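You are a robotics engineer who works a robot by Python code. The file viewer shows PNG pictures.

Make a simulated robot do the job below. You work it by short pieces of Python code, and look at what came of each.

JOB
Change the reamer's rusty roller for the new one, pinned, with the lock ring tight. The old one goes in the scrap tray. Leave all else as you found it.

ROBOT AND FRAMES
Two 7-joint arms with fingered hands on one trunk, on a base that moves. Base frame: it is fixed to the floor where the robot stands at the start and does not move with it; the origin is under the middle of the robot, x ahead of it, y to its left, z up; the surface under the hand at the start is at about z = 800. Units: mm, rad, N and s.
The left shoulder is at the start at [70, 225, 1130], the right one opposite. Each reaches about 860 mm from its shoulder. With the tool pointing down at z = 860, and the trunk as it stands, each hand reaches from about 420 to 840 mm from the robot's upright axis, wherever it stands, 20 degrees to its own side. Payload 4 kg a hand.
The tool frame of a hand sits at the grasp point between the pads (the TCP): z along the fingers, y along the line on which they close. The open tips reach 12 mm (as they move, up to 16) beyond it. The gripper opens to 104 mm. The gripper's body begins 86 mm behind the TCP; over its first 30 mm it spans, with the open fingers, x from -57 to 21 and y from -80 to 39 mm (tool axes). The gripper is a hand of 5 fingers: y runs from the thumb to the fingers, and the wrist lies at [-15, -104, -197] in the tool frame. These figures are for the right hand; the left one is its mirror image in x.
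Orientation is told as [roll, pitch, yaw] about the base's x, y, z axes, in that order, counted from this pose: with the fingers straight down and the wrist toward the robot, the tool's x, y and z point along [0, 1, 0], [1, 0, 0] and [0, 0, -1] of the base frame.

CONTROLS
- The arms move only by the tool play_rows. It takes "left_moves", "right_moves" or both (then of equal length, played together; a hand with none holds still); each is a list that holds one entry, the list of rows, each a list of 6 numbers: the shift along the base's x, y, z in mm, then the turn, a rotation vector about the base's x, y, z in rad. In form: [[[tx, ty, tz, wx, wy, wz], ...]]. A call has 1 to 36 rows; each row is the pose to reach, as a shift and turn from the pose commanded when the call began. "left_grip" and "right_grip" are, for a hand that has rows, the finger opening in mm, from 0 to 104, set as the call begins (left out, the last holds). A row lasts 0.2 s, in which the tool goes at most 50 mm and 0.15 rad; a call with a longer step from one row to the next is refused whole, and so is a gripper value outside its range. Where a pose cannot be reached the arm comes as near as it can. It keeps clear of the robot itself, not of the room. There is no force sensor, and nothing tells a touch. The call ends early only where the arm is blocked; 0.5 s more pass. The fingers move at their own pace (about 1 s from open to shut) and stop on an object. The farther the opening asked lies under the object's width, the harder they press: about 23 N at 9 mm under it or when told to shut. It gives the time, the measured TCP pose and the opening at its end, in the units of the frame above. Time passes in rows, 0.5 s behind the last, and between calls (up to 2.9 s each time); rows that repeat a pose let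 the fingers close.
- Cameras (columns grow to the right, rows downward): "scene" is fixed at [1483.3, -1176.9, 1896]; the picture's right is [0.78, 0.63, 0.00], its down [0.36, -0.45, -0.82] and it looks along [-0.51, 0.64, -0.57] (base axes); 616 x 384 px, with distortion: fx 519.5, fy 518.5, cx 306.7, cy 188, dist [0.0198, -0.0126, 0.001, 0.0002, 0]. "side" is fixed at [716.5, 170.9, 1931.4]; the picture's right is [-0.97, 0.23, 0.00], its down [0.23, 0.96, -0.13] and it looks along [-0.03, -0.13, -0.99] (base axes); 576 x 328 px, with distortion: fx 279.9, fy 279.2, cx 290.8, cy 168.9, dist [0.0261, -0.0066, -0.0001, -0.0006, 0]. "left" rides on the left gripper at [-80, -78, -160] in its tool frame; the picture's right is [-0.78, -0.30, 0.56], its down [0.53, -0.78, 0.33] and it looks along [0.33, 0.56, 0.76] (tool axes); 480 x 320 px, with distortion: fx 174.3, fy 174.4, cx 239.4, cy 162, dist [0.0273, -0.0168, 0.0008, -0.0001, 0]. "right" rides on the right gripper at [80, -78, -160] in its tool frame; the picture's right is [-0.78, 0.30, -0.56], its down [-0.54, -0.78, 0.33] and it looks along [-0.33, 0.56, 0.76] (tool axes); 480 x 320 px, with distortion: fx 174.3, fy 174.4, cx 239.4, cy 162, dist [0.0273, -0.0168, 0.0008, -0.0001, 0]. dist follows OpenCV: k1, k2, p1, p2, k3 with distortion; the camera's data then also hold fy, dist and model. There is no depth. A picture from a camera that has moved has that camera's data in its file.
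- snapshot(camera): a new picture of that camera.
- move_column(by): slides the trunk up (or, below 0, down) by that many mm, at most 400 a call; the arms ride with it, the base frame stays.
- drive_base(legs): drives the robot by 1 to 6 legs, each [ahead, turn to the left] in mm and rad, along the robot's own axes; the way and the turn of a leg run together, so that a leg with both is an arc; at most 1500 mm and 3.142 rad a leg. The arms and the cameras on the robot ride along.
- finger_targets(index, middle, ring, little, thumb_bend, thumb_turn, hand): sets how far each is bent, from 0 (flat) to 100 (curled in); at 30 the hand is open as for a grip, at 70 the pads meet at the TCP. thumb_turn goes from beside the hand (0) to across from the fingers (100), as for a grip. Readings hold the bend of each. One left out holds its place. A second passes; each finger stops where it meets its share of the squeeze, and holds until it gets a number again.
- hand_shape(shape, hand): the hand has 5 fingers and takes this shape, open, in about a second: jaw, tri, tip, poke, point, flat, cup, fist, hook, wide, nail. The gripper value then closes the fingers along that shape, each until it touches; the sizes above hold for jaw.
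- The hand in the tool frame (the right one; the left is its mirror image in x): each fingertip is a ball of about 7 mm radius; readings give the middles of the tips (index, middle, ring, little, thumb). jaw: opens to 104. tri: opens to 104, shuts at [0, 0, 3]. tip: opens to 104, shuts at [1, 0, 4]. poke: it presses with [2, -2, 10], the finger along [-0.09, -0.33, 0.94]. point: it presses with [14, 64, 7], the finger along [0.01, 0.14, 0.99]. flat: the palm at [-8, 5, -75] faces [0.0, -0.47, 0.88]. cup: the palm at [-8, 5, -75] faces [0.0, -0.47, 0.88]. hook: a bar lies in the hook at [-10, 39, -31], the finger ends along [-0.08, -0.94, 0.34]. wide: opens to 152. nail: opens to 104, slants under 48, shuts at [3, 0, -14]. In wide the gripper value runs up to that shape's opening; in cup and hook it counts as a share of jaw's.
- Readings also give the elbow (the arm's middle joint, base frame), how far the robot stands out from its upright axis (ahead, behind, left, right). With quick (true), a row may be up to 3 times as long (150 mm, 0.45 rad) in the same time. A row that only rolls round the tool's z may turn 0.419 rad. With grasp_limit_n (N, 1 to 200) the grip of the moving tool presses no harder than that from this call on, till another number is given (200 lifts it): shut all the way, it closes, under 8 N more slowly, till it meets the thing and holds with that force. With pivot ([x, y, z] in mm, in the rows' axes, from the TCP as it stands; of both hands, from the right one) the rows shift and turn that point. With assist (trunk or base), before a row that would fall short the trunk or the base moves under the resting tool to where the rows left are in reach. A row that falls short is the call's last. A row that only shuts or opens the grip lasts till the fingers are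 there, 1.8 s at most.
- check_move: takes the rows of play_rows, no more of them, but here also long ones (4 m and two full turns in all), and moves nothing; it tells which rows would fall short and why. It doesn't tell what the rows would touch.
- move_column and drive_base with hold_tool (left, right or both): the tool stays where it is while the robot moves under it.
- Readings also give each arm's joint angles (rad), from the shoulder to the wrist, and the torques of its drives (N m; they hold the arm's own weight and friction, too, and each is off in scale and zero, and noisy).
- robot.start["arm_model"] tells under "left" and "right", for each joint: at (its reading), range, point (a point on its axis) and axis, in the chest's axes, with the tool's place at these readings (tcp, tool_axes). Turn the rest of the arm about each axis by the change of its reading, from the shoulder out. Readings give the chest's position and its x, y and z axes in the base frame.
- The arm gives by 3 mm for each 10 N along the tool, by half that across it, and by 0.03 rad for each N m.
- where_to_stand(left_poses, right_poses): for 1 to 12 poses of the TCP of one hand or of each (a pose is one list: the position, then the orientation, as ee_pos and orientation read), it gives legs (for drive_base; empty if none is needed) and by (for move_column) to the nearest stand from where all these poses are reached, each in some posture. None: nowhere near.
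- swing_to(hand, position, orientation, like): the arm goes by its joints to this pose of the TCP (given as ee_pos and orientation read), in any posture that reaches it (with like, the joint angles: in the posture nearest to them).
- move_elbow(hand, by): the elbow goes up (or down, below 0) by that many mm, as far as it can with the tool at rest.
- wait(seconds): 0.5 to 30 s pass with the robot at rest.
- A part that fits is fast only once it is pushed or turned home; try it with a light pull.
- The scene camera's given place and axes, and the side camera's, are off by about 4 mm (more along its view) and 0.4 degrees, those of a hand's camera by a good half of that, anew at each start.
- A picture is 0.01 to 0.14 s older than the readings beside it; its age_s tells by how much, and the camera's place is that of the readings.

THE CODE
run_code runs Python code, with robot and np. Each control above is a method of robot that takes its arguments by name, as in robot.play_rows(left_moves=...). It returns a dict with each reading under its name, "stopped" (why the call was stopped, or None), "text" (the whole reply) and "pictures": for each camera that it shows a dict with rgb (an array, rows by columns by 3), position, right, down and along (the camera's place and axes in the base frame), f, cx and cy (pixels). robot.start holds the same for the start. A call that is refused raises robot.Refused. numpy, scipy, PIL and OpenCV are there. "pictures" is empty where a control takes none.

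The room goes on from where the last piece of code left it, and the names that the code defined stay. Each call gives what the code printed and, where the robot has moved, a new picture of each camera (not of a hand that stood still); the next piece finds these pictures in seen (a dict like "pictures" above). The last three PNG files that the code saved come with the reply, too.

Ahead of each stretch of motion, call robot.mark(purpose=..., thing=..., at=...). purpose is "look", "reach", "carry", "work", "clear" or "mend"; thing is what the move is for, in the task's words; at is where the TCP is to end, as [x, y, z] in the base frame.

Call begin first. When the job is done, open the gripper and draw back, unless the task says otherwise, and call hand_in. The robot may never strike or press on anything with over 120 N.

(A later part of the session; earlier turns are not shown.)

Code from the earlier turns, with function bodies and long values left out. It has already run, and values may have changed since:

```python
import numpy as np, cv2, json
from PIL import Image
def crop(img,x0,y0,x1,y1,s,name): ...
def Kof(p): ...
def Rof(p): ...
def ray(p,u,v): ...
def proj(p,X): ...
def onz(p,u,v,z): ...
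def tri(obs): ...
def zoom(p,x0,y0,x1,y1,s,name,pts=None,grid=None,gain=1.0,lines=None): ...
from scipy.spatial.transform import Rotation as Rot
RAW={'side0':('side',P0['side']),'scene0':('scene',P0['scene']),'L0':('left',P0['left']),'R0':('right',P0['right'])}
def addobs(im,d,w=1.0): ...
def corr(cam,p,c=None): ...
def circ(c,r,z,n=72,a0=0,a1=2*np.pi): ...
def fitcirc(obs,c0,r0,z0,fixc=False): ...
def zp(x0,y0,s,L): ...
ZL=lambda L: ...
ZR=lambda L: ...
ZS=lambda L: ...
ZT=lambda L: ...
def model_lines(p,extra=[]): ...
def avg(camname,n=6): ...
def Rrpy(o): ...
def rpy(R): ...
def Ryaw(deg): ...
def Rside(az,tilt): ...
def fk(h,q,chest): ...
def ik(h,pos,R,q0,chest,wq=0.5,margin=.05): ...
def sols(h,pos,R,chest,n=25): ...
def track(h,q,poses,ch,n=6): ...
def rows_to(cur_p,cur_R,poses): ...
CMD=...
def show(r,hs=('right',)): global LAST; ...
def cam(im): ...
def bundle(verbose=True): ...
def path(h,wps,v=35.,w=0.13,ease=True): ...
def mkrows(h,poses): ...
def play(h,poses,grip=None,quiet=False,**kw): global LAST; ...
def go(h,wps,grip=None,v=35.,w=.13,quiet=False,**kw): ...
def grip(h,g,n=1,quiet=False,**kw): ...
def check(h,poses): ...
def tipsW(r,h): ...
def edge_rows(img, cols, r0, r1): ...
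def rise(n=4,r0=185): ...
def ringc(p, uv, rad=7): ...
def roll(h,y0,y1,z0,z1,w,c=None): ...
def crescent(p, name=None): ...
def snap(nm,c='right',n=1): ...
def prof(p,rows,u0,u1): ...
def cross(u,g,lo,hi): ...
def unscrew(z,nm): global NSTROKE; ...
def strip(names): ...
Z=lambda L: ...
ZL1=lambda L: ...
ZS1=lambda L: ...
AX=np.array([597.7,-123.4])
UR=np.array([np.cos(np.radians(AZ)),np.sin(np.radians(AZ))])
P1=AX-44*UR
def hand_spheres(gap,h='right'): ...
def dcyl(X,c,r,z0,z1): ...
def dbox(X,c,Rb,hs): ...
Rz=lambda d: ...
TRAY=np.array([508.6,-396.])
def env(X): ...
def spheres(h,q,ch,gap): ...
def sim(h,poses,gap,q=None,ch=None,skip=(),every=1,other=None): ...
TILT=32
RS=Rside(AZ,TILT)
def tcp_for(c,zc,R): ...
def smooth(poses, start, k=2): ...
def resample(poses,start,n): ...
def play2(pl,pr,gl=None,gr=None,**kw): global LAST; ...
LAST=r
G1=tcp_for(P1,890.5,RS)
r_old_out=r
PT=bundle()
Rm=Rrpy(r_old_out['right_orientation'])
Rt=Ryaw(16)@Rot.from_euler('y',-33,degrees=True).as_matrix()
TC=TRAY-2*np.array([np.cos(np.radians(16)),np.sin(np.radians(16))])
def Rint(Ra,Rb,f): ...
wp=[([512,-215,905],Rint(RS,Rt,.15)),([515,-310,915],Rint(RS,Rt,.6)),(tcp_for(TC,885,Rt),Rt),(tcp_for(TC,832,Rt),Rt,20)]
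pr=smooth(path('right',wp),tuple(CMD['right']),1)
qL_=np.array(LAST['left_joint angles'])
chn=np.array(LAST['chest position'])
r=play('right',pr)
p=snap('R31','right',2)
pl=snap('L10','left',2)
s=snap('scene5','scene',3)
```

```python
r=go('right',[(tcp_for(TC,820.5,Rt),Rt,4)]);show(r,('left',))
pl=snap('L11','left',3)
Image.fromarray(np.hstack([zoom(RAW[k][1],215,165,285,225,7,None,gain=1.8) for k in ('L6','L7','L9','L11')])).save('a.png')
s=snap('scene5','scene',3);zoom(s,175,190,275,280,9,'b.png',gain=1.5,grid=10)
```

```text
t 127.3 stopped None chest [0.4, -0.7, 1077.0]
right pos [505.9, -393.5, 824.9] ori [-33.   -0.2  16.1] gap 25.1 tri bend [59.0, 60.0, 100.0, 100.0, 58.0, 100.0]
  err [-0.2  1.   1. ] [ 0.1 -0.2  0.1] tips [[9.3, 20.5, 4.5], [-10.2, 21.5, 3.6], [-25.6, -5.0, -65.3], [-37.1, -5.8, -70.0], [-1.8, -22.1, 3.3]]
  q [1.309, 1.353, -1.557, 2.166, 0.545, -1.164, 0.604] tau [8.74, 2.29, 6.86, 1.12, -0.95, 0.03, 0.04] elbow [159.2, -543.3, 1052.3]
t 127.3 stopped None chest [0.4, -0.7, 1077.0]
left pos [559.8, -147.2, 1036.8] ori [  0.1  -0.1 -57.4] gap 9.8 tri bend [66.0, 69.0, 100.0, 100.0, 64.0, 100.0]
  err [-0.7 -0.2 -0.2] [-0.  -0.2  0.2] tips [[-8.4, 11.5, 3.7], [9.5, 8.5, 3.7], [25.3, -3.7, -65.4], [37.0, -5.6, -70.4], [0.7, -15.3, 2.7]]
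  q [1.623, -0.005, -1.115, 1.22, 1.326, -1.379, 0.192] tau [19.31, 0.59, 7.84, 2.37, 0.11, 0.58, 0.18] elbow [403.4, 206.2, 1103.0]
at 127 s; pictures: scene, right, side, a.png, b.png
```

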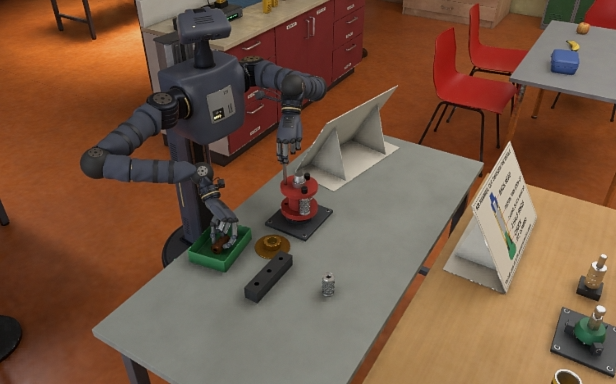

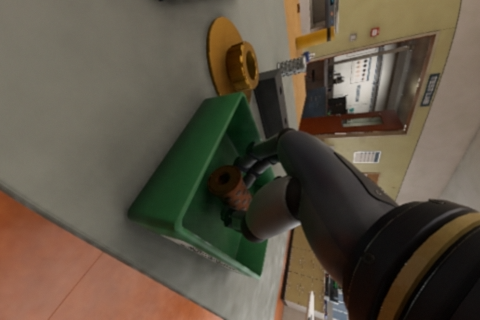

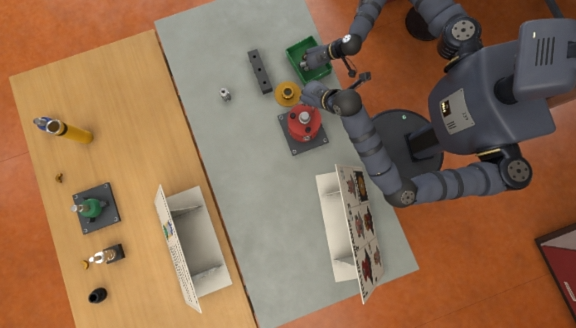

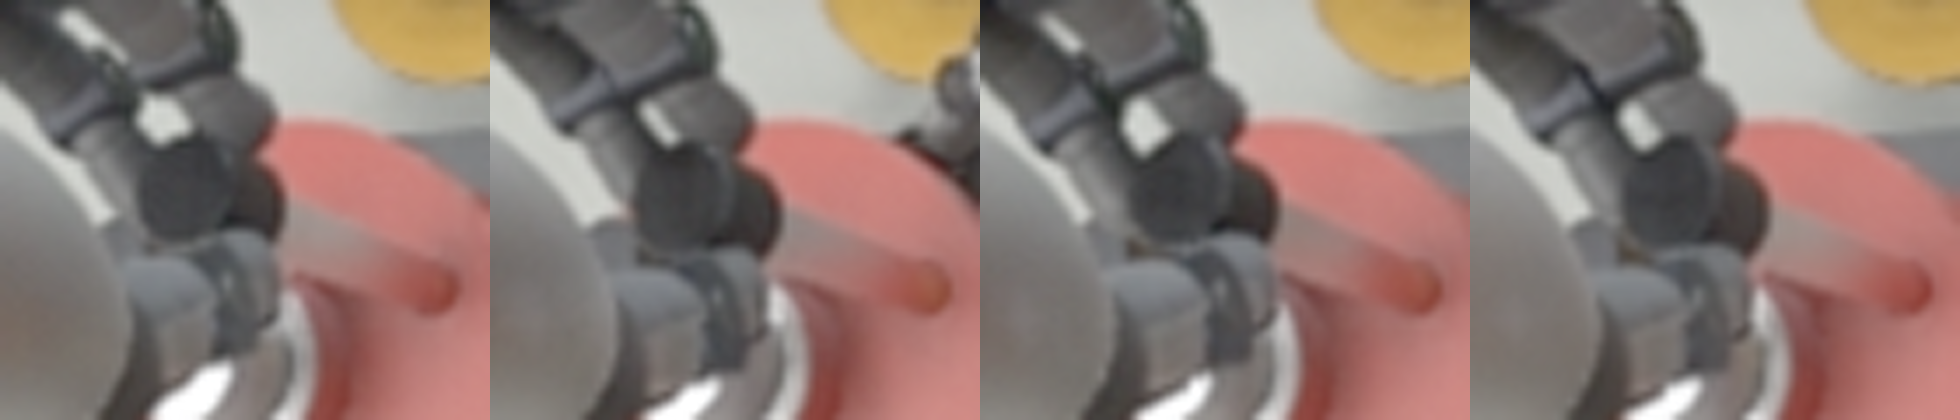

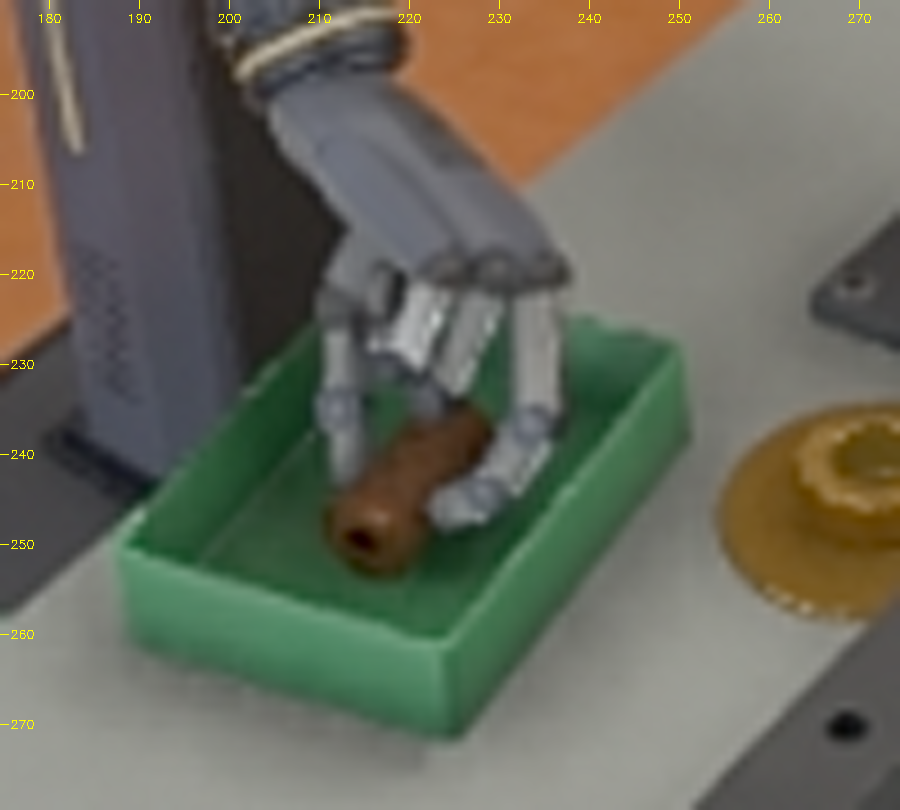

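```python
NR=PT['nr'][:2];RN=Rside(27,TILT)
G2=tcp_for(NR,831.5,RN)
robot.mark(purpose='clear',thing='rusty roller',at=[float(x) for x in tcp_for(TC,875,Rt)])
r=play('right',[tuple(CMD['right'])]*2+path('right',[(tcp_for(TC,875,Rt),Rt,19)]),grip=46,quiet=True)
robot.mark(purpose='reach',thing='new roller',at=[float(x) for x in G2])
pre2=G2-45*RN[:,2]
wp=[([560,-392,912],Rint(Rt,RN,.3)),([690,-385,918],Rint(Rt,RN,.85)),([790,-372,890],RN),(pre2,RN,25)]
pr=smooth(path('right',wp),tuple(CMD['right']),1);print(len(pr))
qL_=np.array(LAST['left_joint angles']);chn=np.array(LAST['chest position'])
sim('right',pr+[(G2,RN)],56,other=spheres('left',qL_,chn,18))
check('right',pr+[(G2,RN)])
```

```text
20
0 [ 517. -394.  885.] q [ 1.48  1.37 -1.53  2.16  0.73 -1.21  0.58] e 0.0 elb [ 154. -545. 1069.] [(29.0, 'tray', 'h0'), (71.0, 'table', 'h0')] (np.float64(156.0), 'h13', 'h0')
1 [ 528. -393.  892.] q [ 1.48  1.37 -1.51  2.13  0.75 -1.18  0.67] e 0.0 elb [ 154. -545. 1070.] [(35.0, 'tray', 'h10'), (77.0, 'table', 'h10')] (np.float64(142.0), 'h13', 'h0')
2 [ 538. -393.  899.] q [ 1.48  1.37 -1.49  2.1   0.77 -1.14  0.75] e 0.0 elb [ 155. -544. 1070.] [(40.0, 'tray', 'h10'), (82.0, 'table', 'h10')] (np.float64(130.0), 'h13', 'h0')
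3 [ 549. -392.  905.] q [ 1.48  1.37 -1.48  2.07  0.78 -1.11  0.84] e 0.0 elb [ 156. -544. 1070.] [(45.0, 'tray', 'h10'), (87.0, 'table', 'h10')] (np.float64(120.0), 'h13', 'h2')
4 [ 561. -392.  910.] q [ 1.47  1.36 -1.46  2.03  0.79 -1.08  0.94] e 0.0 elb [ 158. -544. 1070.] [(49.0, 'tray', 'h10'), (91.0, 'table', 'h10')] (np.float64(109.0), 'h13', 'h2')
5 [ 574. -391.  913.] q [ 1.46  1.35 -1.45  2.    0.78 -1.05  1.05] e 0.0 elb [ 162. -542. 1068.] [(50.0, 'tray', 'h10'), (92.0, 'table', 'h10')] (np.float64(101.0), 'h13', 'h2')
6 [ 589. -390.  913.] q [ 1.44  1.33 -1.44  1.96  0.76 -1.01  1.16] e 0.0 elb [ 167. -541. 1066.] [(50.0, 'tray', 'h10'), (92.0, 'table', 'h10')] (np.float64(94.0), 'h13', 'h2')
7 [ 603. -390.  914.] q [ 1.42  1.31 -1.43  1.92  0.74 -0.97  1.28] e 0.0 elb [ 173. -539. 1063.] [(51.0, 'tray', 'h10'), (91.0, 'rack', 'h0')] (np.float64(90.0), 'h13', 'h2')
8 [ 618. -389.  915.] q [ 1.4   1.29 -1.42  1.88  0.71 -0.94  1.4 ] e 0.0 elb [ 179. -537. 1060.] [(55.0, 'tray', 'h10'), (86.0, 'rack', 'h1')] (np.float64(89.0), 'h13', 'h2')
9 [ 632. -388.  915.] q [ 1.37  1.27 -1.4   1.84  0.68 -0.92  1.53] e 0.0 elb [ 186. -534. 1056.] [(63.0, 'tray', 'h10'), (79.0, 'rack', 'h1')] (np.float64(91.0), 'h13', 'h2')
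10 [ 647. -387.  916.] q [ 1.35  1.24 -1.38  1.81  0.64 -0.89  1.66] e 0.0 elb [ 193. -531. 1052.] [(74.0, 'rack', 'h1'), (74.0, 'tray', 'h10')] (np.float64(95.0), 'h13', 'h2')
11 [ 661. -387.  917.] q [ 1.32  1.21 -1.36  1.77  0.6  -0.87  1.79] e 0.0 elb [ 200. -527. 1047.] [(70.0, 'rack', 'h1'), (85.0, 'ring', 'h10')] (np.float64(100.0), 'h13', 'h2')
12 [ 676. -386.  917.] q [ 1.29  1.18 -1.34  1.73  0.56 -0.86  1.92] e 0.0 elb [ 209. -523. 1041.] [(68.0, 'rack', 'h1'), (88.0, 'ring', 'h10')] (np.float64(107.0), 'h13', 'h2')
13 [ 695. -384.  916.] q [ 1.26  1.13 -1.32  1.67  0.52 -0.85  2.04] e 0.0 elb [ 221. -516. 1033.] [(62.0, 'rack', 'h10'), (90.0, 'tray', 'h15')] (np.float64(113.0), 'h13', 'h2')
14 [ 723. -381.  909.] q [ 1.23  1.05 -1.29  1.56  0.47 -0.82  2.14] e 0.0 elb [ 243. -502. 1021.] [(56.0, 'rack', 'h1'), (92.0, 'tray', 'h7')] (np.float64(120.0), 'h13', 'h2')
15 [ 757. -376.  899.] q [ 1.21  0.95 -1.27  1.42  0.43 -0.79  2.23] e 0.0 elb [ 268. -481. 1009.] [(44.0, 'rack', 'h16'), (83.0, 'table', 'h16')] (np.float64(131.0), 'h13', 'h2')
16 [ 786. -371.  890.] q [ 1.2   0.85 -1.25  1.28  0.39 -0.74  2.28] e 0.0 elb [ 290. -460.  998.] [(30.0, 'rack', 'h16'), (69.0, 'table', 'h16')] (np.float64(130.0), 'h9', 'h2')
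17 [ 806. -365.  879.] q [ 1.2   0.77 -1.25  1.16  0.37 -0.7   2.3 ] e 0.0 elb [ 306. -441.  992.] [(24.0, 'rack', 'h16'), (55.0, 'newr', 'h0')] (np.float64(130.0), 'h9', 'h2')
18 [ 823. -357.  868.] q [ 1.21  0.7  -1.26  1.05  0.36 -0.66  2.29] e 0.0 elb [ 320. -423.  988.] [(21.0, 'rack', 'h6'), (37.0, 'newr', 'h0')] (np.float64(133.0), 'h9', 'h2')
19 [ 839. -350.  857.] q [ 1.22  0.62 -1.26  0.93  0.36 -0.61  2.28] e 0.0 elb [ 334. -402.  985.] [(21.0, 'rack', 'h7'), (22.0, 'newr', 'h0')] (np.float64(137.0), 'h9', 'h2')
20 [ 873. -333.  834.] q [ 1.24  0.42 -1.28  0.57  0.39 -0.46  2.22] e 0.0 elb [ 365. -341.  982.] [(9.0, 'newr', 'h10'), (12.0, 'table', 'h16')] (np.float64(126.0), 'fore', 'h2')
every row is in reach
right fingertips at the last pose, as now bent (base frame): [[894.0, -355.0, 839.0], [885.0, -360.0, 824.0], [817.0, -353.0, 842.0], [806.0, -358.0, 836.0], [861.0, -304.0, 832.0]]
at 130 s; pictures: scene, right, side
```

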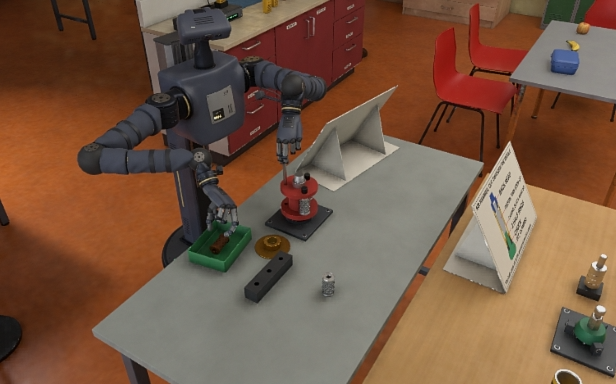

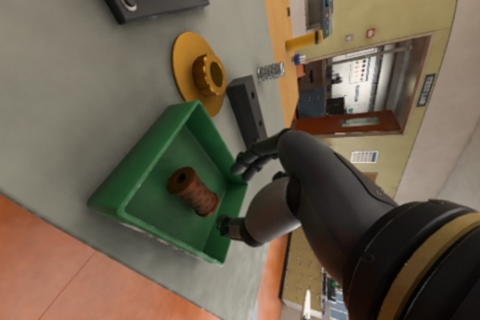

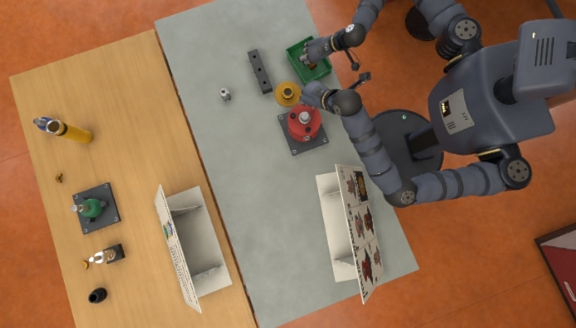

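```python
r=play('right',pr,grip=58);show(r,('left',))
p=snap('R32','right',3)
zoom(p,160,120,290,250,8,'a.png',gain=1.3,grid=10,lines=[proj(p,circ(NR,17,z)) for z in (800,862)]+[proj(p,circ(NR,5,862))])
s=snap('scene6','scene',3);zoom(s,240,220,350,310,9,'b.png',gain=1.5,grid=10)
```

```text
t 134.7 stopped None chest [0.2, -0.7, 1076.5]
right pos [838.3, -349.2, 857.1] ori [ 57.8   0.  -63. ] gap 56.1 tri bend [48.0, 47.0, 95.0, 96.0, 50.0, 100.0]
  err [-0.8  0.7 -0.4] [-0.1  0.2 -0. ] tips [[8.9, 36.4, 4.5], [-9.7, 36.4, 5.1], [-25.0, -7.1, -55.4], [-36.2, -7.8, -62.1], [0.0, -36.8, 2.5]]
  q [1.223, 0.625, -1.279, 0.93, 0.367, -0.614, 2.288] tau [19.92, 2.25, 5.73, 1.5, -0.66, 0.42, 0.03] elbow [335.6, -400.8, 988.8]
t 134.7 stopped None chest [0.2, -0.7, 1076.5]
left pos [559.7, -147.2, 1036.7] ori [  0.1  -0.1 -57.4] gap 9.7 tri bend [66.0, 68.0, 100.0, 100.0, 65.0, 100.0]
  err [-0.8 -0.2 -0.3] [-0.  -0.2  0.2] tips [[-7.3, 11.9, 4.9], [9.0, 8.7, 3.9], [25.3, -3.7, -65.4], [37.0, -5.6, -70.4], [0.8, -15.7, 3.1]]
  q [1.623, -0.005, -1.115, 1.218, 1.328, -1.381, 0.19] tau [19.68, 0.06, 8.07, 1.65, 0.21, 0.68, 0.19] elbow [403.4, 206.2, 1103.0]
at 135 s; pictures: scene, right, side, a.png, b.png
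```

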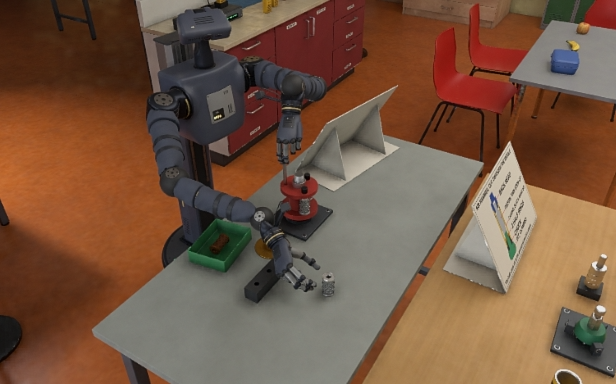

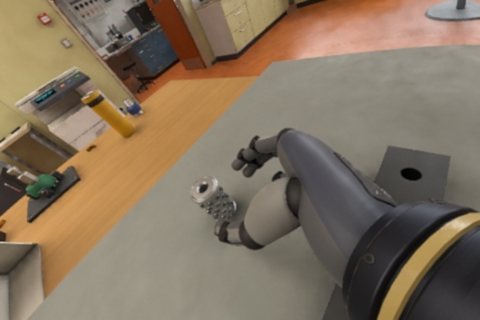

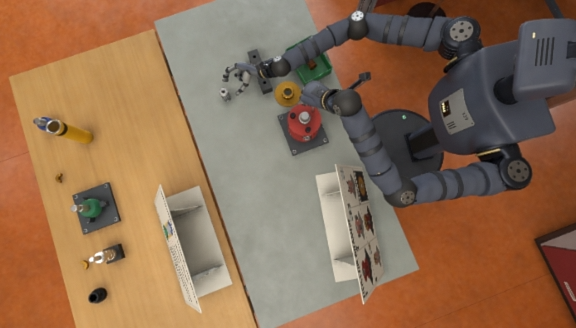

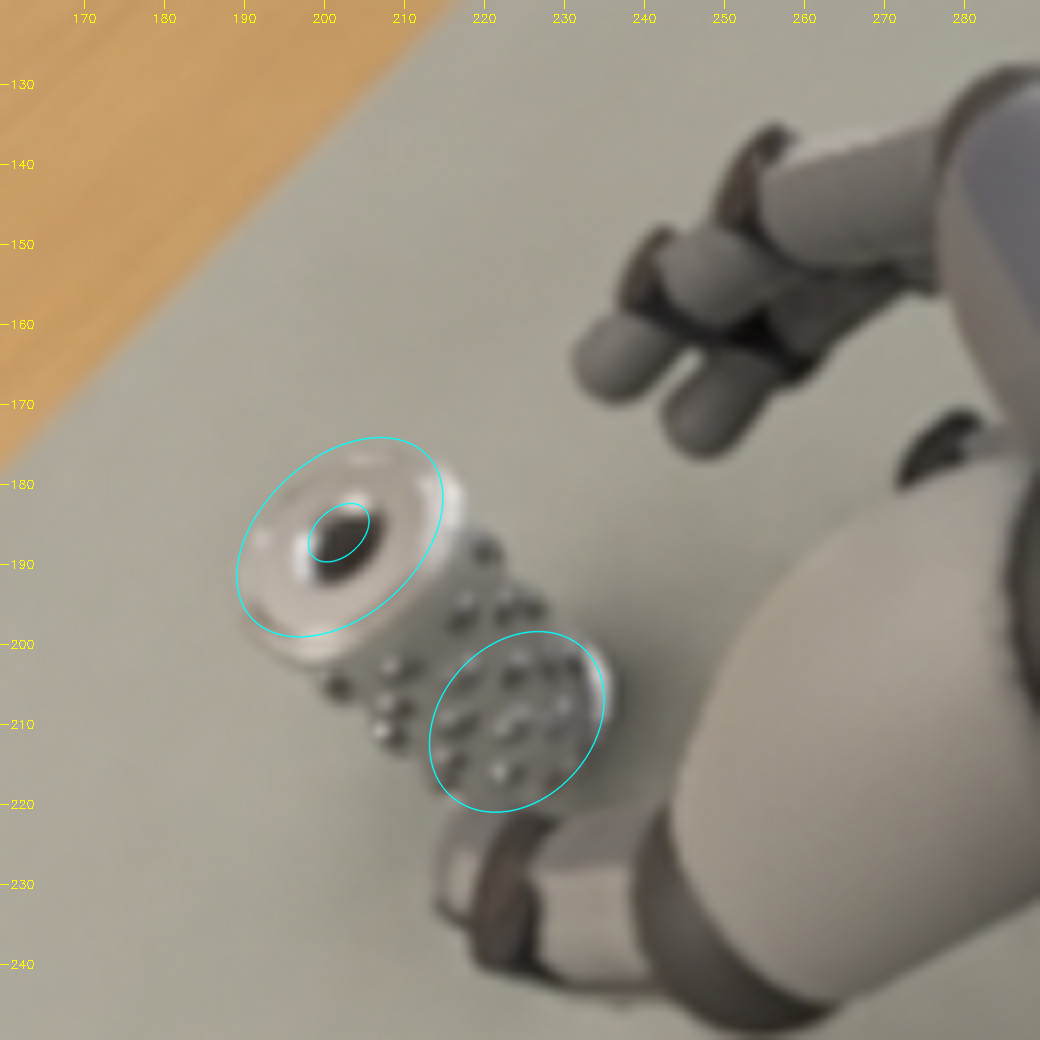

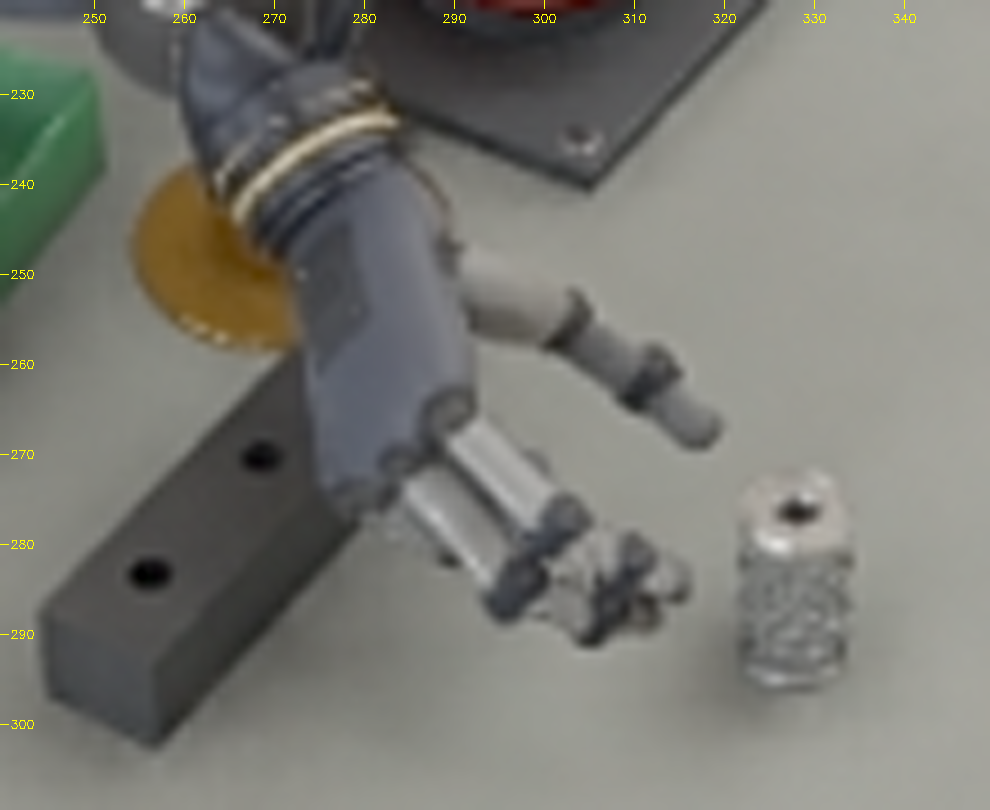

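```python
def darkc(p,uv,rad=6):
    u,v=uv;s=8;x0,y0=int(round(u))-rad-2,int(round(v))-rad-2
    c=cv2.resize(p['rgb'][y0:y0+2*rad+5,x0:x0+2*rad+5].astype(np.float32).mean(2),None,fx=s,fy=s,interpolation=cv2.INTER_CUBIC)
    yy,xx=np.mgrid[:c.shape[0],:c.shape[1]];m=np.hypot(xx-((u-x0+.5)*s-.5),yy-((v-y0+.5)*s-.5))<rad*s
    th=(c[m].min()+np.percentile(c[m],80))/2;b=(c<th)&m
    return (x0+(xx[b].mean()+.5)/s-.5,y0+(yy[b].mean()+.5)/s-.5)
p=cam('R32');uv=proj(p,PT['h1'])[0];h1=darkc(p,uv,14);print(uv,h1)
addobs('R32',dict(nr=(202.0,187.3)));addobs('R32',dict(h1=h1),.6)
PT=bundle()
NR=PT['nr'][:2];G2=tcp_for(NR,831.5,RN);print(G2)
r=go('right',[(G2-12*RN[:,2],RN,17),(G2,RN,6)])
p=snap('R33','right',3)
zoom(p,170,130,290,250,8,'a.png',gain=1.3,grid=10,lines=[proj(p,circ(NR,17,z)) for z in (800,862)]+[proj(p,circ(NR,5,862))])
s=snap('scene7','scene',3);zoom(s,255,225,350,310,10,'b.png',gain=1.5,grid=10)
s=snap('side7','side',3);zoom(s,205,55,275,115,12,'c.png',gain=1.2,grid=10)
```

```text
[408.84892036 170.63467513] (np.float64(410.654435104632), np.float64(173.7787297201975))
A [ 674.5 -190.8  811.3] [0.5 0.4 1.1]
B [654.  -38.5 812.6] [0.5 0.4 1.1]
C [521.7 -55.9 812.2] [0.4 0.4 0.8]
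D [ 541.4 -208.4  812.5] [0.3 0.3 0.8]
h1 [ 722.7 -459.8  838.6] [0.6 0.7 1.1]
h2 [ 715.1 -400.4  838.7] [0.7 0.7 1.1]
h3 [ 707.6 -341.2  838.7] [0.6 0.5 0.9]
low [ 559.4 -147.4  860. ] [0.8 0.5 1.2]
nr [ 875.7 -330.6  861.6] [0.7 0.5 0.9]
ot [ 515.4 -173.1  922.9] [0.7 0.4 1. ]
p1 [ 560.7 -146.9  955.5] [0.5 0.4 0.7]
p2 [ 637.1 -144.2  954.8] [0.7 0.6 1. ]
p3 [595.8 -79.7 955.5] [0.6 0.4 0.9]
stud [ 597.5 -123.3  981. ] [0.3 0.3 0.7]
scene [-0.3374  1.009   1.6777  0.0044  0.0036  0.0037]
side [-0.4345  0.7704  1.207   0.0031  0.0002 -0.0008]
left [-0.3994 -0.0134 -4.5104  0.0028 -0.0024  0.0004]
right [ 1.3289  1.2385  2.2955  0.0043 -0.0013 -0.0002]
rms 0.13 [('L9', 'D', array([ 0.5, -0.3])), ('L1', 'stud', array([-0.2, -0.4])), ('L9', 'low', array([-0.4,  0.1])), ('scene4', 'low', array([-0.3, -0.3]))]
[ 872.71844911 -332.09820393  833.61967706]
t 136.0 stopped None chest [0.2, -0.6, 1076.5]
right pos [872.4, -333.0, 833.7] ori [ 57.8   0.  -63. ] gap 56.1 tri bend [48.0, 47.0, 95.0, 96.0, 50.0, 100.0]
  err [-0.3 -0.9  0.1] [-0.1  0.2 -0. ] tips [[8.9, 36.4, 4.5], [-9.7, 36.4, 5.1], [-25.0, -7.1, -55.4], [-36.2, -7.8, -62.1], [0.0, -36.8, 2.5]]
  q [1.243, 0.421, -1.278, 0.579, 0.384, -0.466, 2.222] tau [20.79, 2.03, 3.91, 2.07, -0.5, 0.46, -0.04] elbow [363.9, -345.2, 986.0]
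at 136 s; pictures: scene, right, side, a.png, b.png, c.png
```

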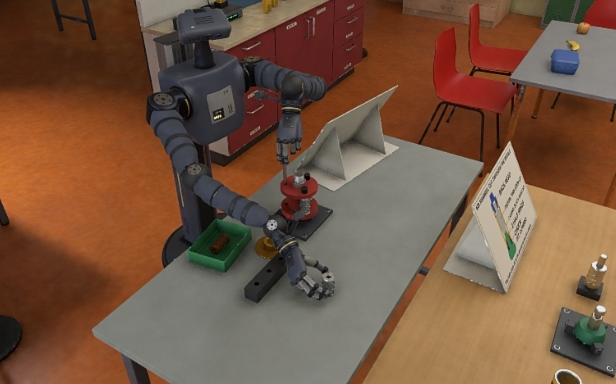

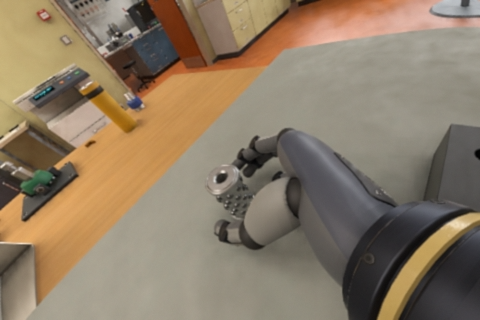

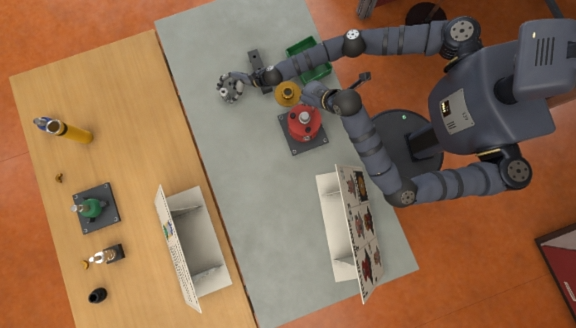

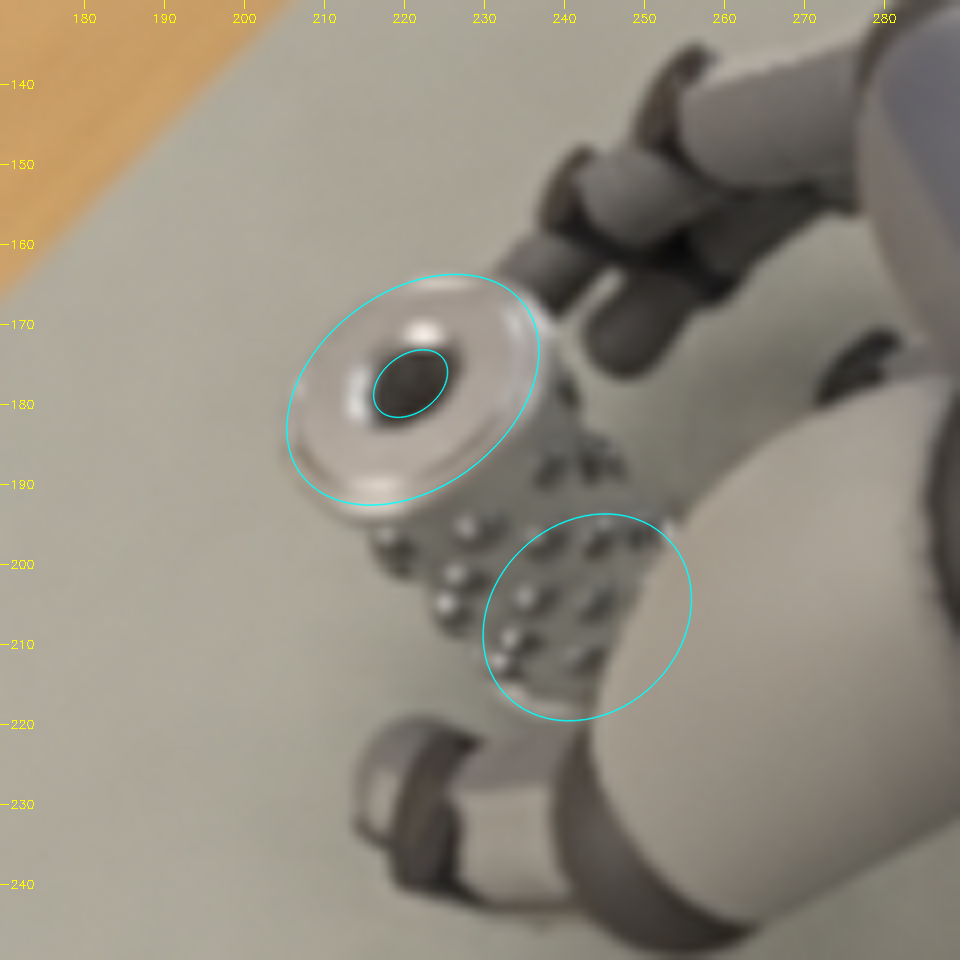

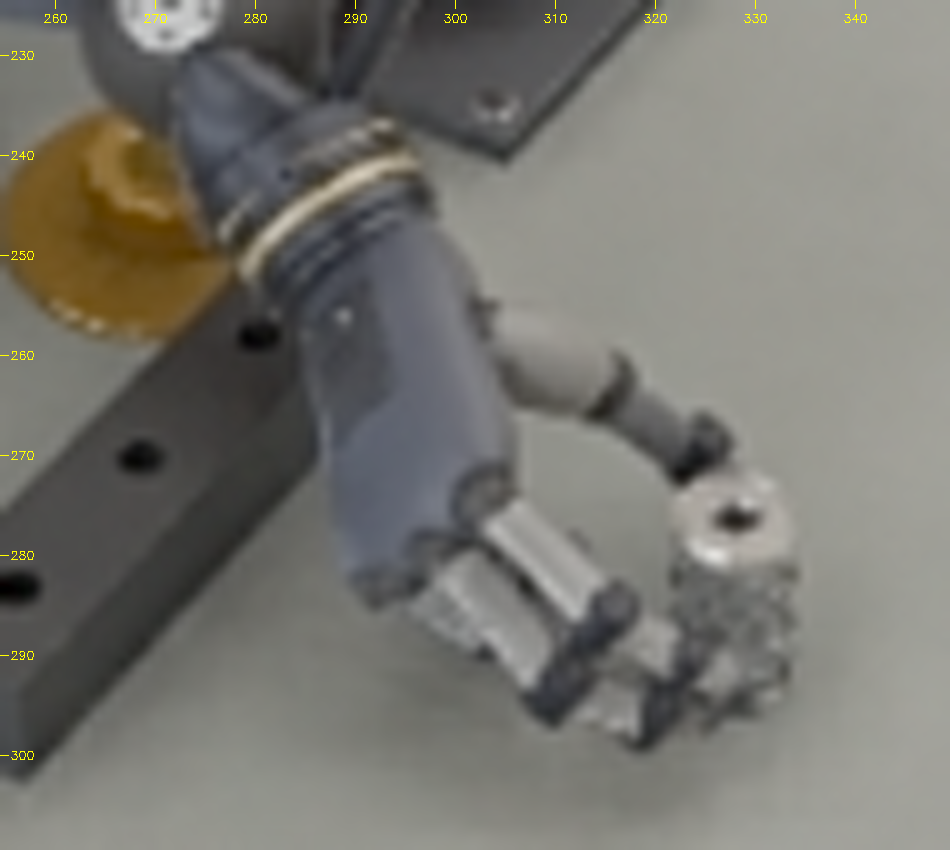

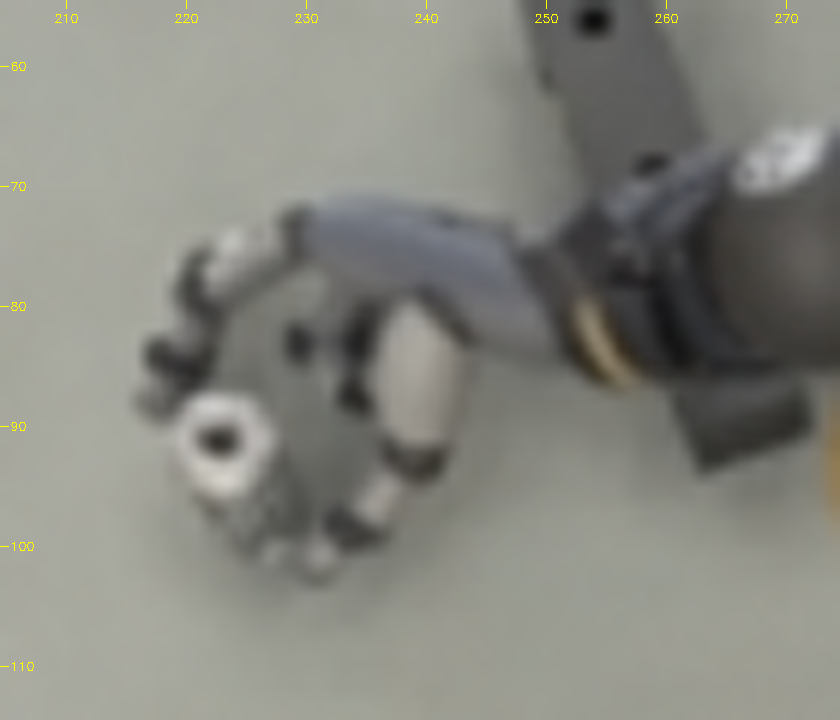

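```python
r=grip('right',0,grasp_limit_n=16)
p=snap('R34','right',2)
robot.mark(purpose='carry',thing='new roller',at=[float(x) for x in G1])
r=go('right',[(G2+[0,0,6],RN,6),(G2+[-8,-4,45],RN,14)])
p2=snap('R35','right',2)
Image.fromarray(np.hstack([zoom(q,190,145,275,235,7,None,gain=1.3,grid=10) for q in (cam('R33'),p,p2)])).save('a.png')
c=NR+[-8,-4]
s=snap('scene8','scene',4);zoom(s,290,245,350,305,15,'b.png',gain=1.3,grid=10,lines=[proj(s,circ(c,17,z)) for z in (845,906.6)])
```

```text
t 137.6 stopped None chest [0.2, -0.7, 1076.5]
right pos [872.2, -333.5, 833.7] ori [ 57.8   0.  -63.2] gap 28.5 tri bend [59.0, 60.0, 97.0, 98.0, 58.0, 100.0]
  err [-0.5 -1.4  0.1] [-0.1  0.2 -0.2] tips [[8.8, 21.0, 4.2], [-8.3, 21.0, 3.8], [-25.3, -7.3, -59.1], [-36.3, -8.2, -65.3], [-0.2, -23.3, 2.3]]
  q [1.243, 0.421, -1.278, 0.581, 0.384, -0.468, 2.222] tau [20.76, 1.74, 3.81, 2.82, -0.27, 0.69, -0.03] elbow [365.8, -340.6, 979.9]
t 138.8 stopped None chest [1.0, -0.8, 1075.3]
right pos [865.0, -336.5, 878.5] ori [ 57.7   0.  -63.2] gap 26.6 tri bend [60.0, 60.0, 100.0, 100.0, 58.0, 100.0]
  err [ 0.3 -0.4 -0.1] [-0.1  0.3 -0.2] tips [[8.5, 20.1, 4.3], [-9.1, 19.9, 3.5], [-25.0, -5.0, -65.8], [-36.8, -4.9, -69.3], [-1.2, -23.0, 2.8]]
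  q [1.293, 0.524, -1.293, 0.777, 0.443, -0.592, 2.199] tau [23.22, 1.06, 6.06, 2.02, -0.61, 1.05, 0.02] elbow [355.7, -372.0, 1000.8]
at 139 s; pictures: scene, right, side, a.png, b.png
```

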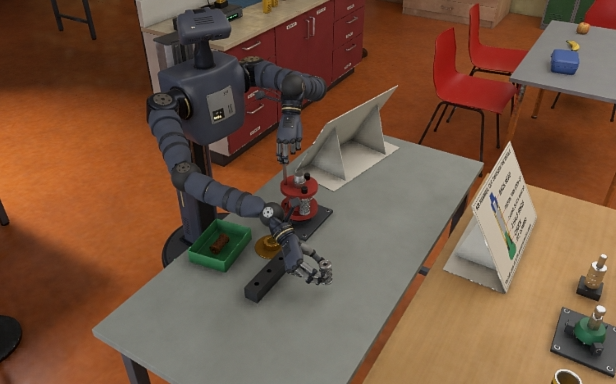

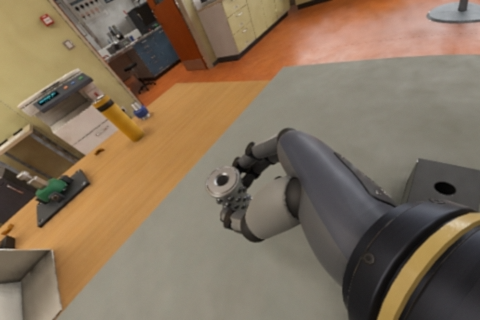

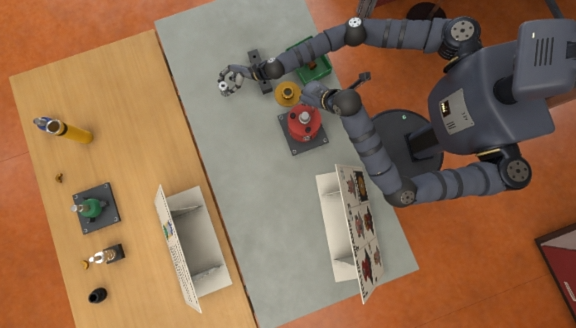

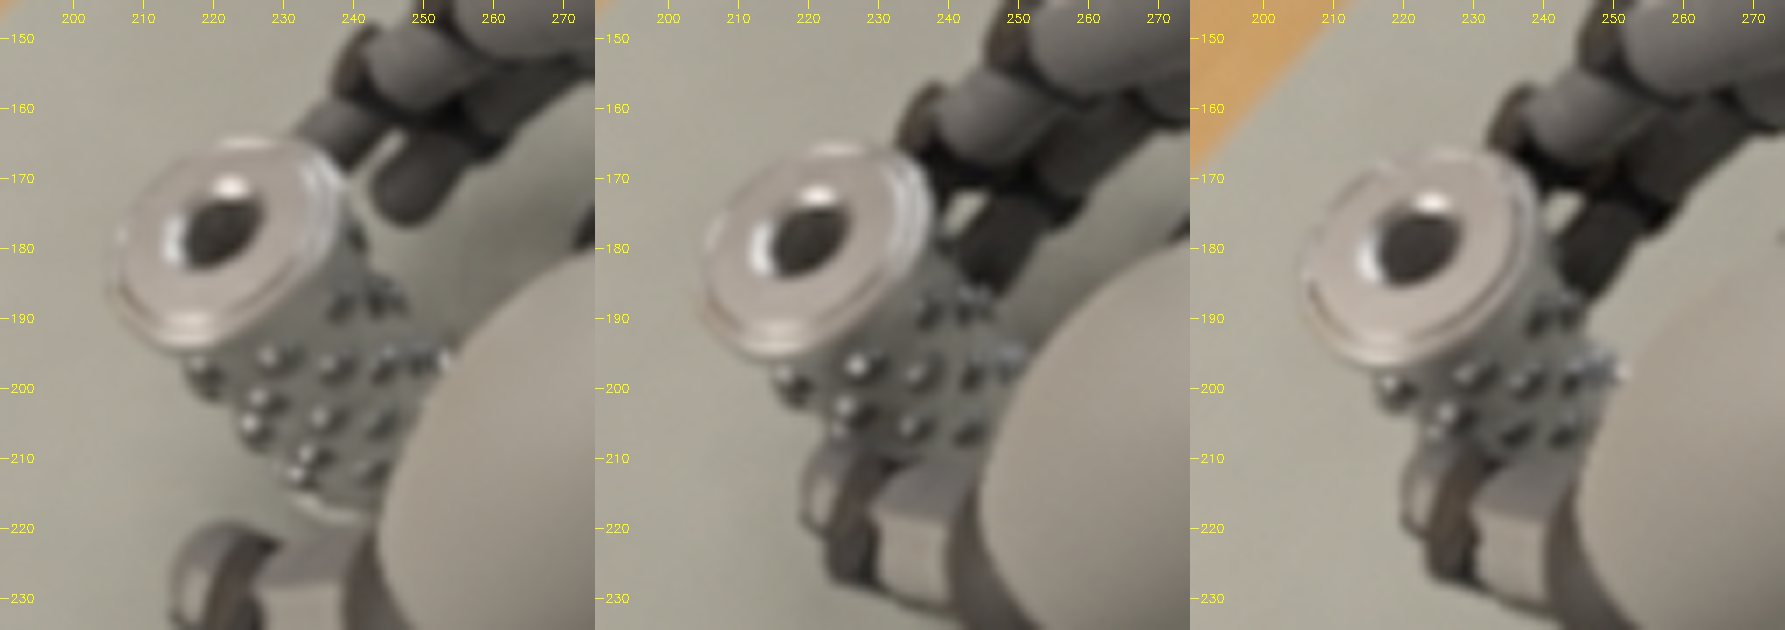

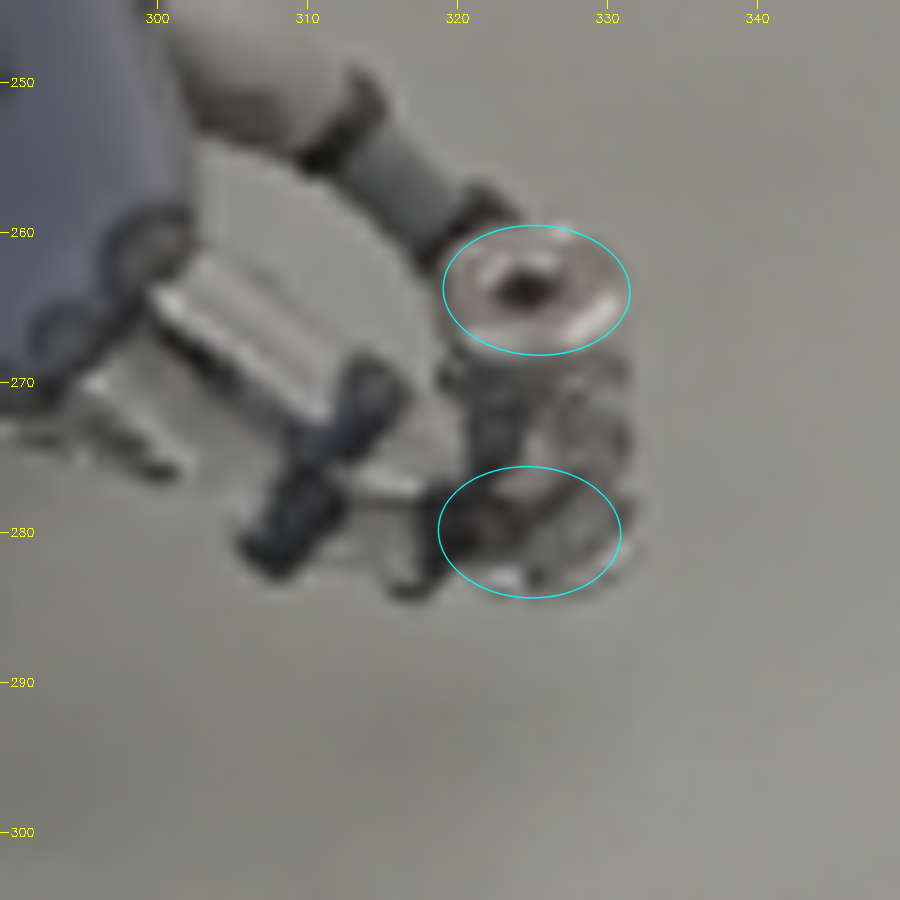

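```python
pre3=tcp_for(P1-45*UR,891.3,RS)
wp=[([800,-350,912],RN),([650,-330,912],RN),([545,-275,905],Rside(28,TILT)),([512,-215,897],Rside(31,TILT),25),(pre3,RS,15)]
pr=smooth(path('right',wp),tuple(CMD['right']),2);print(len(pr))
qL_=np.array(LAST['left_joint angles']);chn=np.array(LAST['chest position'])
sim('right',pr,34,other=spheres('left',qL_,chn,18),skip=('newr',))
print([round(float(np.hypot(*((p_+R_@[0,0,4])[:2]-AX))-60-19)) for p_,R_ in pr])
check('right',pr)
```

```text
18
0 [ 843. -341.  890.] q [ 1.28  0.63 -1.28  0.97  0.42 -0.67  2.25] e 0.0 elb [ 339. -404. 1000.] [(51.0, 'rack', 'h6'), (68.0, 'table', 'h16')] (np.float64(114.0), 'h9', 'h2')
1 [ 821. -345.  900.] q [ 1.26  0.71 -1.27  1.12  0.41 -0.74  2.28] e 0.0 elb [ 322. -427. 1002.] [(51.0, 'rack', 'h16'), (78.0, 'table', 'h16')] (np.float64(106.0), 'h9', 'h2')
2 [ 797. -347.  908.] q [ 1.25  0.8  -1.27  1.27  0.4  -0.8   2.31] e 0.0 elb [ 305. -448. 1004.] [(48.0, 'rack', 'h16'), (86.0, 'table', 'h16')] (np.float64(100.0), 'h9', 'h2')
3 [ 769. -345.  911.] q [ 1.23  0.87 -1.26  1.42  0.38 -0.86  2.36] e 0.0 elb [ 286. -466. 1005.] [(50.0, 'rack', 'h16'), (89.0, 'table', 'h16')] (np.float64(97.0), 'h9', 'h2')
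4 [ 740. -342.  912.] q [ 1.2   0.95 -1.25  1.57  0.35 -0.92  2.41] e 0.0 elb [ 267. -483. 1005.] [(51.0, 'rack', 'h16'), (90.0, 'table', 'h16')] (np.float64(96.0), 'h13', 'h2')
5 [ 710. -338.  912.] q [ 1.17  1.02 -1.25  1.7   0.33 -0.98  2.46] e 0.0 elb [ 248. -496. 1007.] [(55.0, 'rack', 'h1'), (82.0, 'tray', 'h7')] (np.float64(85.0), 'h13', 'h2')
6 [ 680. -333.  912.] q [ 1.14  1.08 -1.25  1.83  0.31 -1.03  2.51] e 0.0 elb [ 230. -508. 1010.] [(55.0, 'rack', 'h1'), (67.0, 'tray', 'h6')] (np.float64(80.0), 'h13', 'h2')
7 [ 651. -326.  911.] q [ 1.12  1.14 -1.25  1.95  0.28 -1.08  2.55] e 0.0 elb [ 214. -517. 1013.] [(55.0, 'tray', 'h16'), (60.0, 'rack', 'h1')] (np.float64(80.0), 'h13', 'h2')
8 [ 624. -316.  910.] q [ 1.09  1.18 -1.25  2.05  0.26 -1.14  2.6 ] e 0.0 elb [ 202. -523. 1015.] [(47.0, 'tray', 'h16'), (68.0, 'ring', 'h1')] (np.float64(83.0), 'h13', 'h2')
9 [ 598. -302.  908.] q [ 1.07  1.21 -1.26  2.16  0.23 -1.2   2.64] e 0.0 elb [ 193. -527. 1016.] [(44.0, 'tray', 'h16'), (64.0, 'ring', 'h1')] (np.float64(90.0), 'h13', 'h2')
10 [ 572. -288.  907.] q [ 1.05  1.22 -1.27  2.25  0.19 -1.26  2.68] e 0.0 elb [ 187. -529. 1016.] [(43.0, 'tray', 'h16'), (64.0, 'ring', 'h1')] (np.float64(101.0), 'h13', 'h2')
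11 [ 551. -273.  905.] q [ 1.03  1.22 -1.28  2.33  0.16 -1.33  2.71] e 0.0 elb [ 186. -529. 1013.] [(41.0, 'tray', 'h16'), (68.0, 'ring', 'h1')] (np.float64(114.0), 'h13', 'h2')
12 [ 535. -255.  902.] q [ 1.02  1.2  -1.29  2.39  0.13 -1.39  2.72] e 0.0 elb [ 192. -526. 1007.] [(38.0, 'tray', 'h16'), (66.0, 'up', 'h10')] (np.float64(118.0), 'h13', 'h13')
13 [ 524. -235.  900.] q [ 1.01  1.15 -1.31  2.42  0.1  -1.46  2.73] e 0.0 elb [ 202. -520.  999.] [(42.0, 'tray', 'h16'), (59.0, 'up', 'h10')] (np.float64(113.0), 'h13', 'h13')
14 [ 517. -217.  898.] q [ 1.    1.1  -1.32  2.44  0.08 -1.51  2.73] e 0.0 elb [ 214. -511.  990.] [(51.0, 'tray', 'h16'), (54.0, 'up', 'h10')] (np.float64(109.0), 'h13', 'h13')
15 [ 515. -201.  896.] q [ 1.    1.05 -1.33  2.44  0.06 -1.55  2.73] e 0.0 elb [ 226. -502.  982.] [(48.0, 'up', 'h10'), (51.0, 'lo', 'h10')] (np.float64(106.0), 'h13', 'h13')
16 [ 517. -187.  895.] q [ 1.01  1.   -1.34  2.43  0.05 -1.58  2.72] e 0.0 elb [ 239. -492.  975.] [(38.0, 'up', 'h0'), (44.0, 'lo', 'h10')] (np.float64(102.0), 'h13', 'h13')
17 [ 520. -173.  893.] q [ 1.01  0.95 -1.35  2.42  0.05 -1.61  2.71] e 0.0 elb [ 250. -482.  969.] [(29.0, 'up', 'h0'), (35.0, 'lo', 'h1')] (np.float64(99.0), 'h13', 'h13')
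[250, 237, 221, 202, 182, 163, 146, 130, 114, 99, 86, 75, 64, 52, 41, 31, 20, 10]
every row is in reach
right fingertips at the last pose, as now bent (base frame): [[537.0, -185.0, 899.0], [529.0, -190.0, 884.0], [459.0, -205.0, 907.0], [450.0, -210.0, 899.0], [509.0, -152.0, 891.0]]
at 139 s; pictures: scene, side
```

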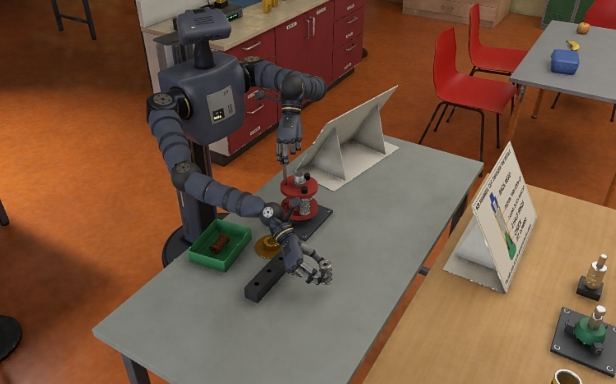

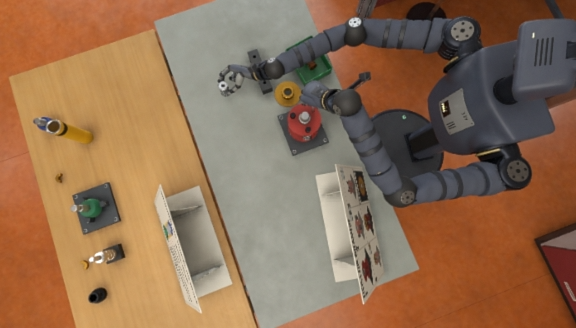

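```python
r=play('right',pr);show(r,('left',));r_new_out=r
p=snap('R36','right',4);pl=snap('L12','left',4)
c=P1-45*UR
zoom(p,160,135,280,245,9,'a.png',gain=1.5,grid=10)
zoom(pl,265,165,345,235,13,'b.png',gain=1.3,grid=10)
s=snap('scene9','scene',6);zoom(s,252,170,302,220,18,'c.png',gain=1.4,grid=10)
```

```text
t 142.8 stopped None chest [0.8, -0.5, 1074.4]
right pos [519.7, -172.5, 893.0] ori [ 57.9   0.2 -57.8] gap 27.5 tri bend [60.0, 60.0, 100.0, 100.0, 58.0, 100.0]
  err [ 0.   0.4 -0.4] [ 0.1  0.2 -0.2] tips [[7.8, 20.6, 3.8], [-9.1, 19.9, 3.5], [-24.8, -3.6, -65.7], [-36.8, -4.9, -69.3], [-1.2, -23.0, 2.8]]
  q [1.031, 0.946, -1.361, 2.414, 0.056, -1.616, 2.723] tau [12.09, 3.98, 7.5, 3.1, -1.64, 0.22, 0.02] elbow [250.6, -482.2, 971.3]
t 142.8 stopped None chest [0.8, -0.5, 1074.4]
left pos [560.0, -147.2, 1036.7] ori [  0.1  -0.1 -57.4] gap 9.6 tri bend [65.0, 68.0, 100.0, 100.0, 65.0, 100.0]
  err [-0.5 -0.2 -0.3] [-0.  -0.2  0.2] tips [[-9.3, 12.7, 4.4], [9.7, 8.6, 4.0], [25.3, -3.7, -65.4], [37.0, -5.6, -70.4], [0.8, -15.7, 3.1]]
  q [1.628, -0.007, -1.114, 1.215, 1.33, -1.382, 0.188] tau [20.05, 1.06, 8.44, 2.17, 0.11, 0.69, 0.2] elbow [398.6, 206.7, 1102.1]
at 143 s; pictures: scene, right, side, a.png, b.png, c.png
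```

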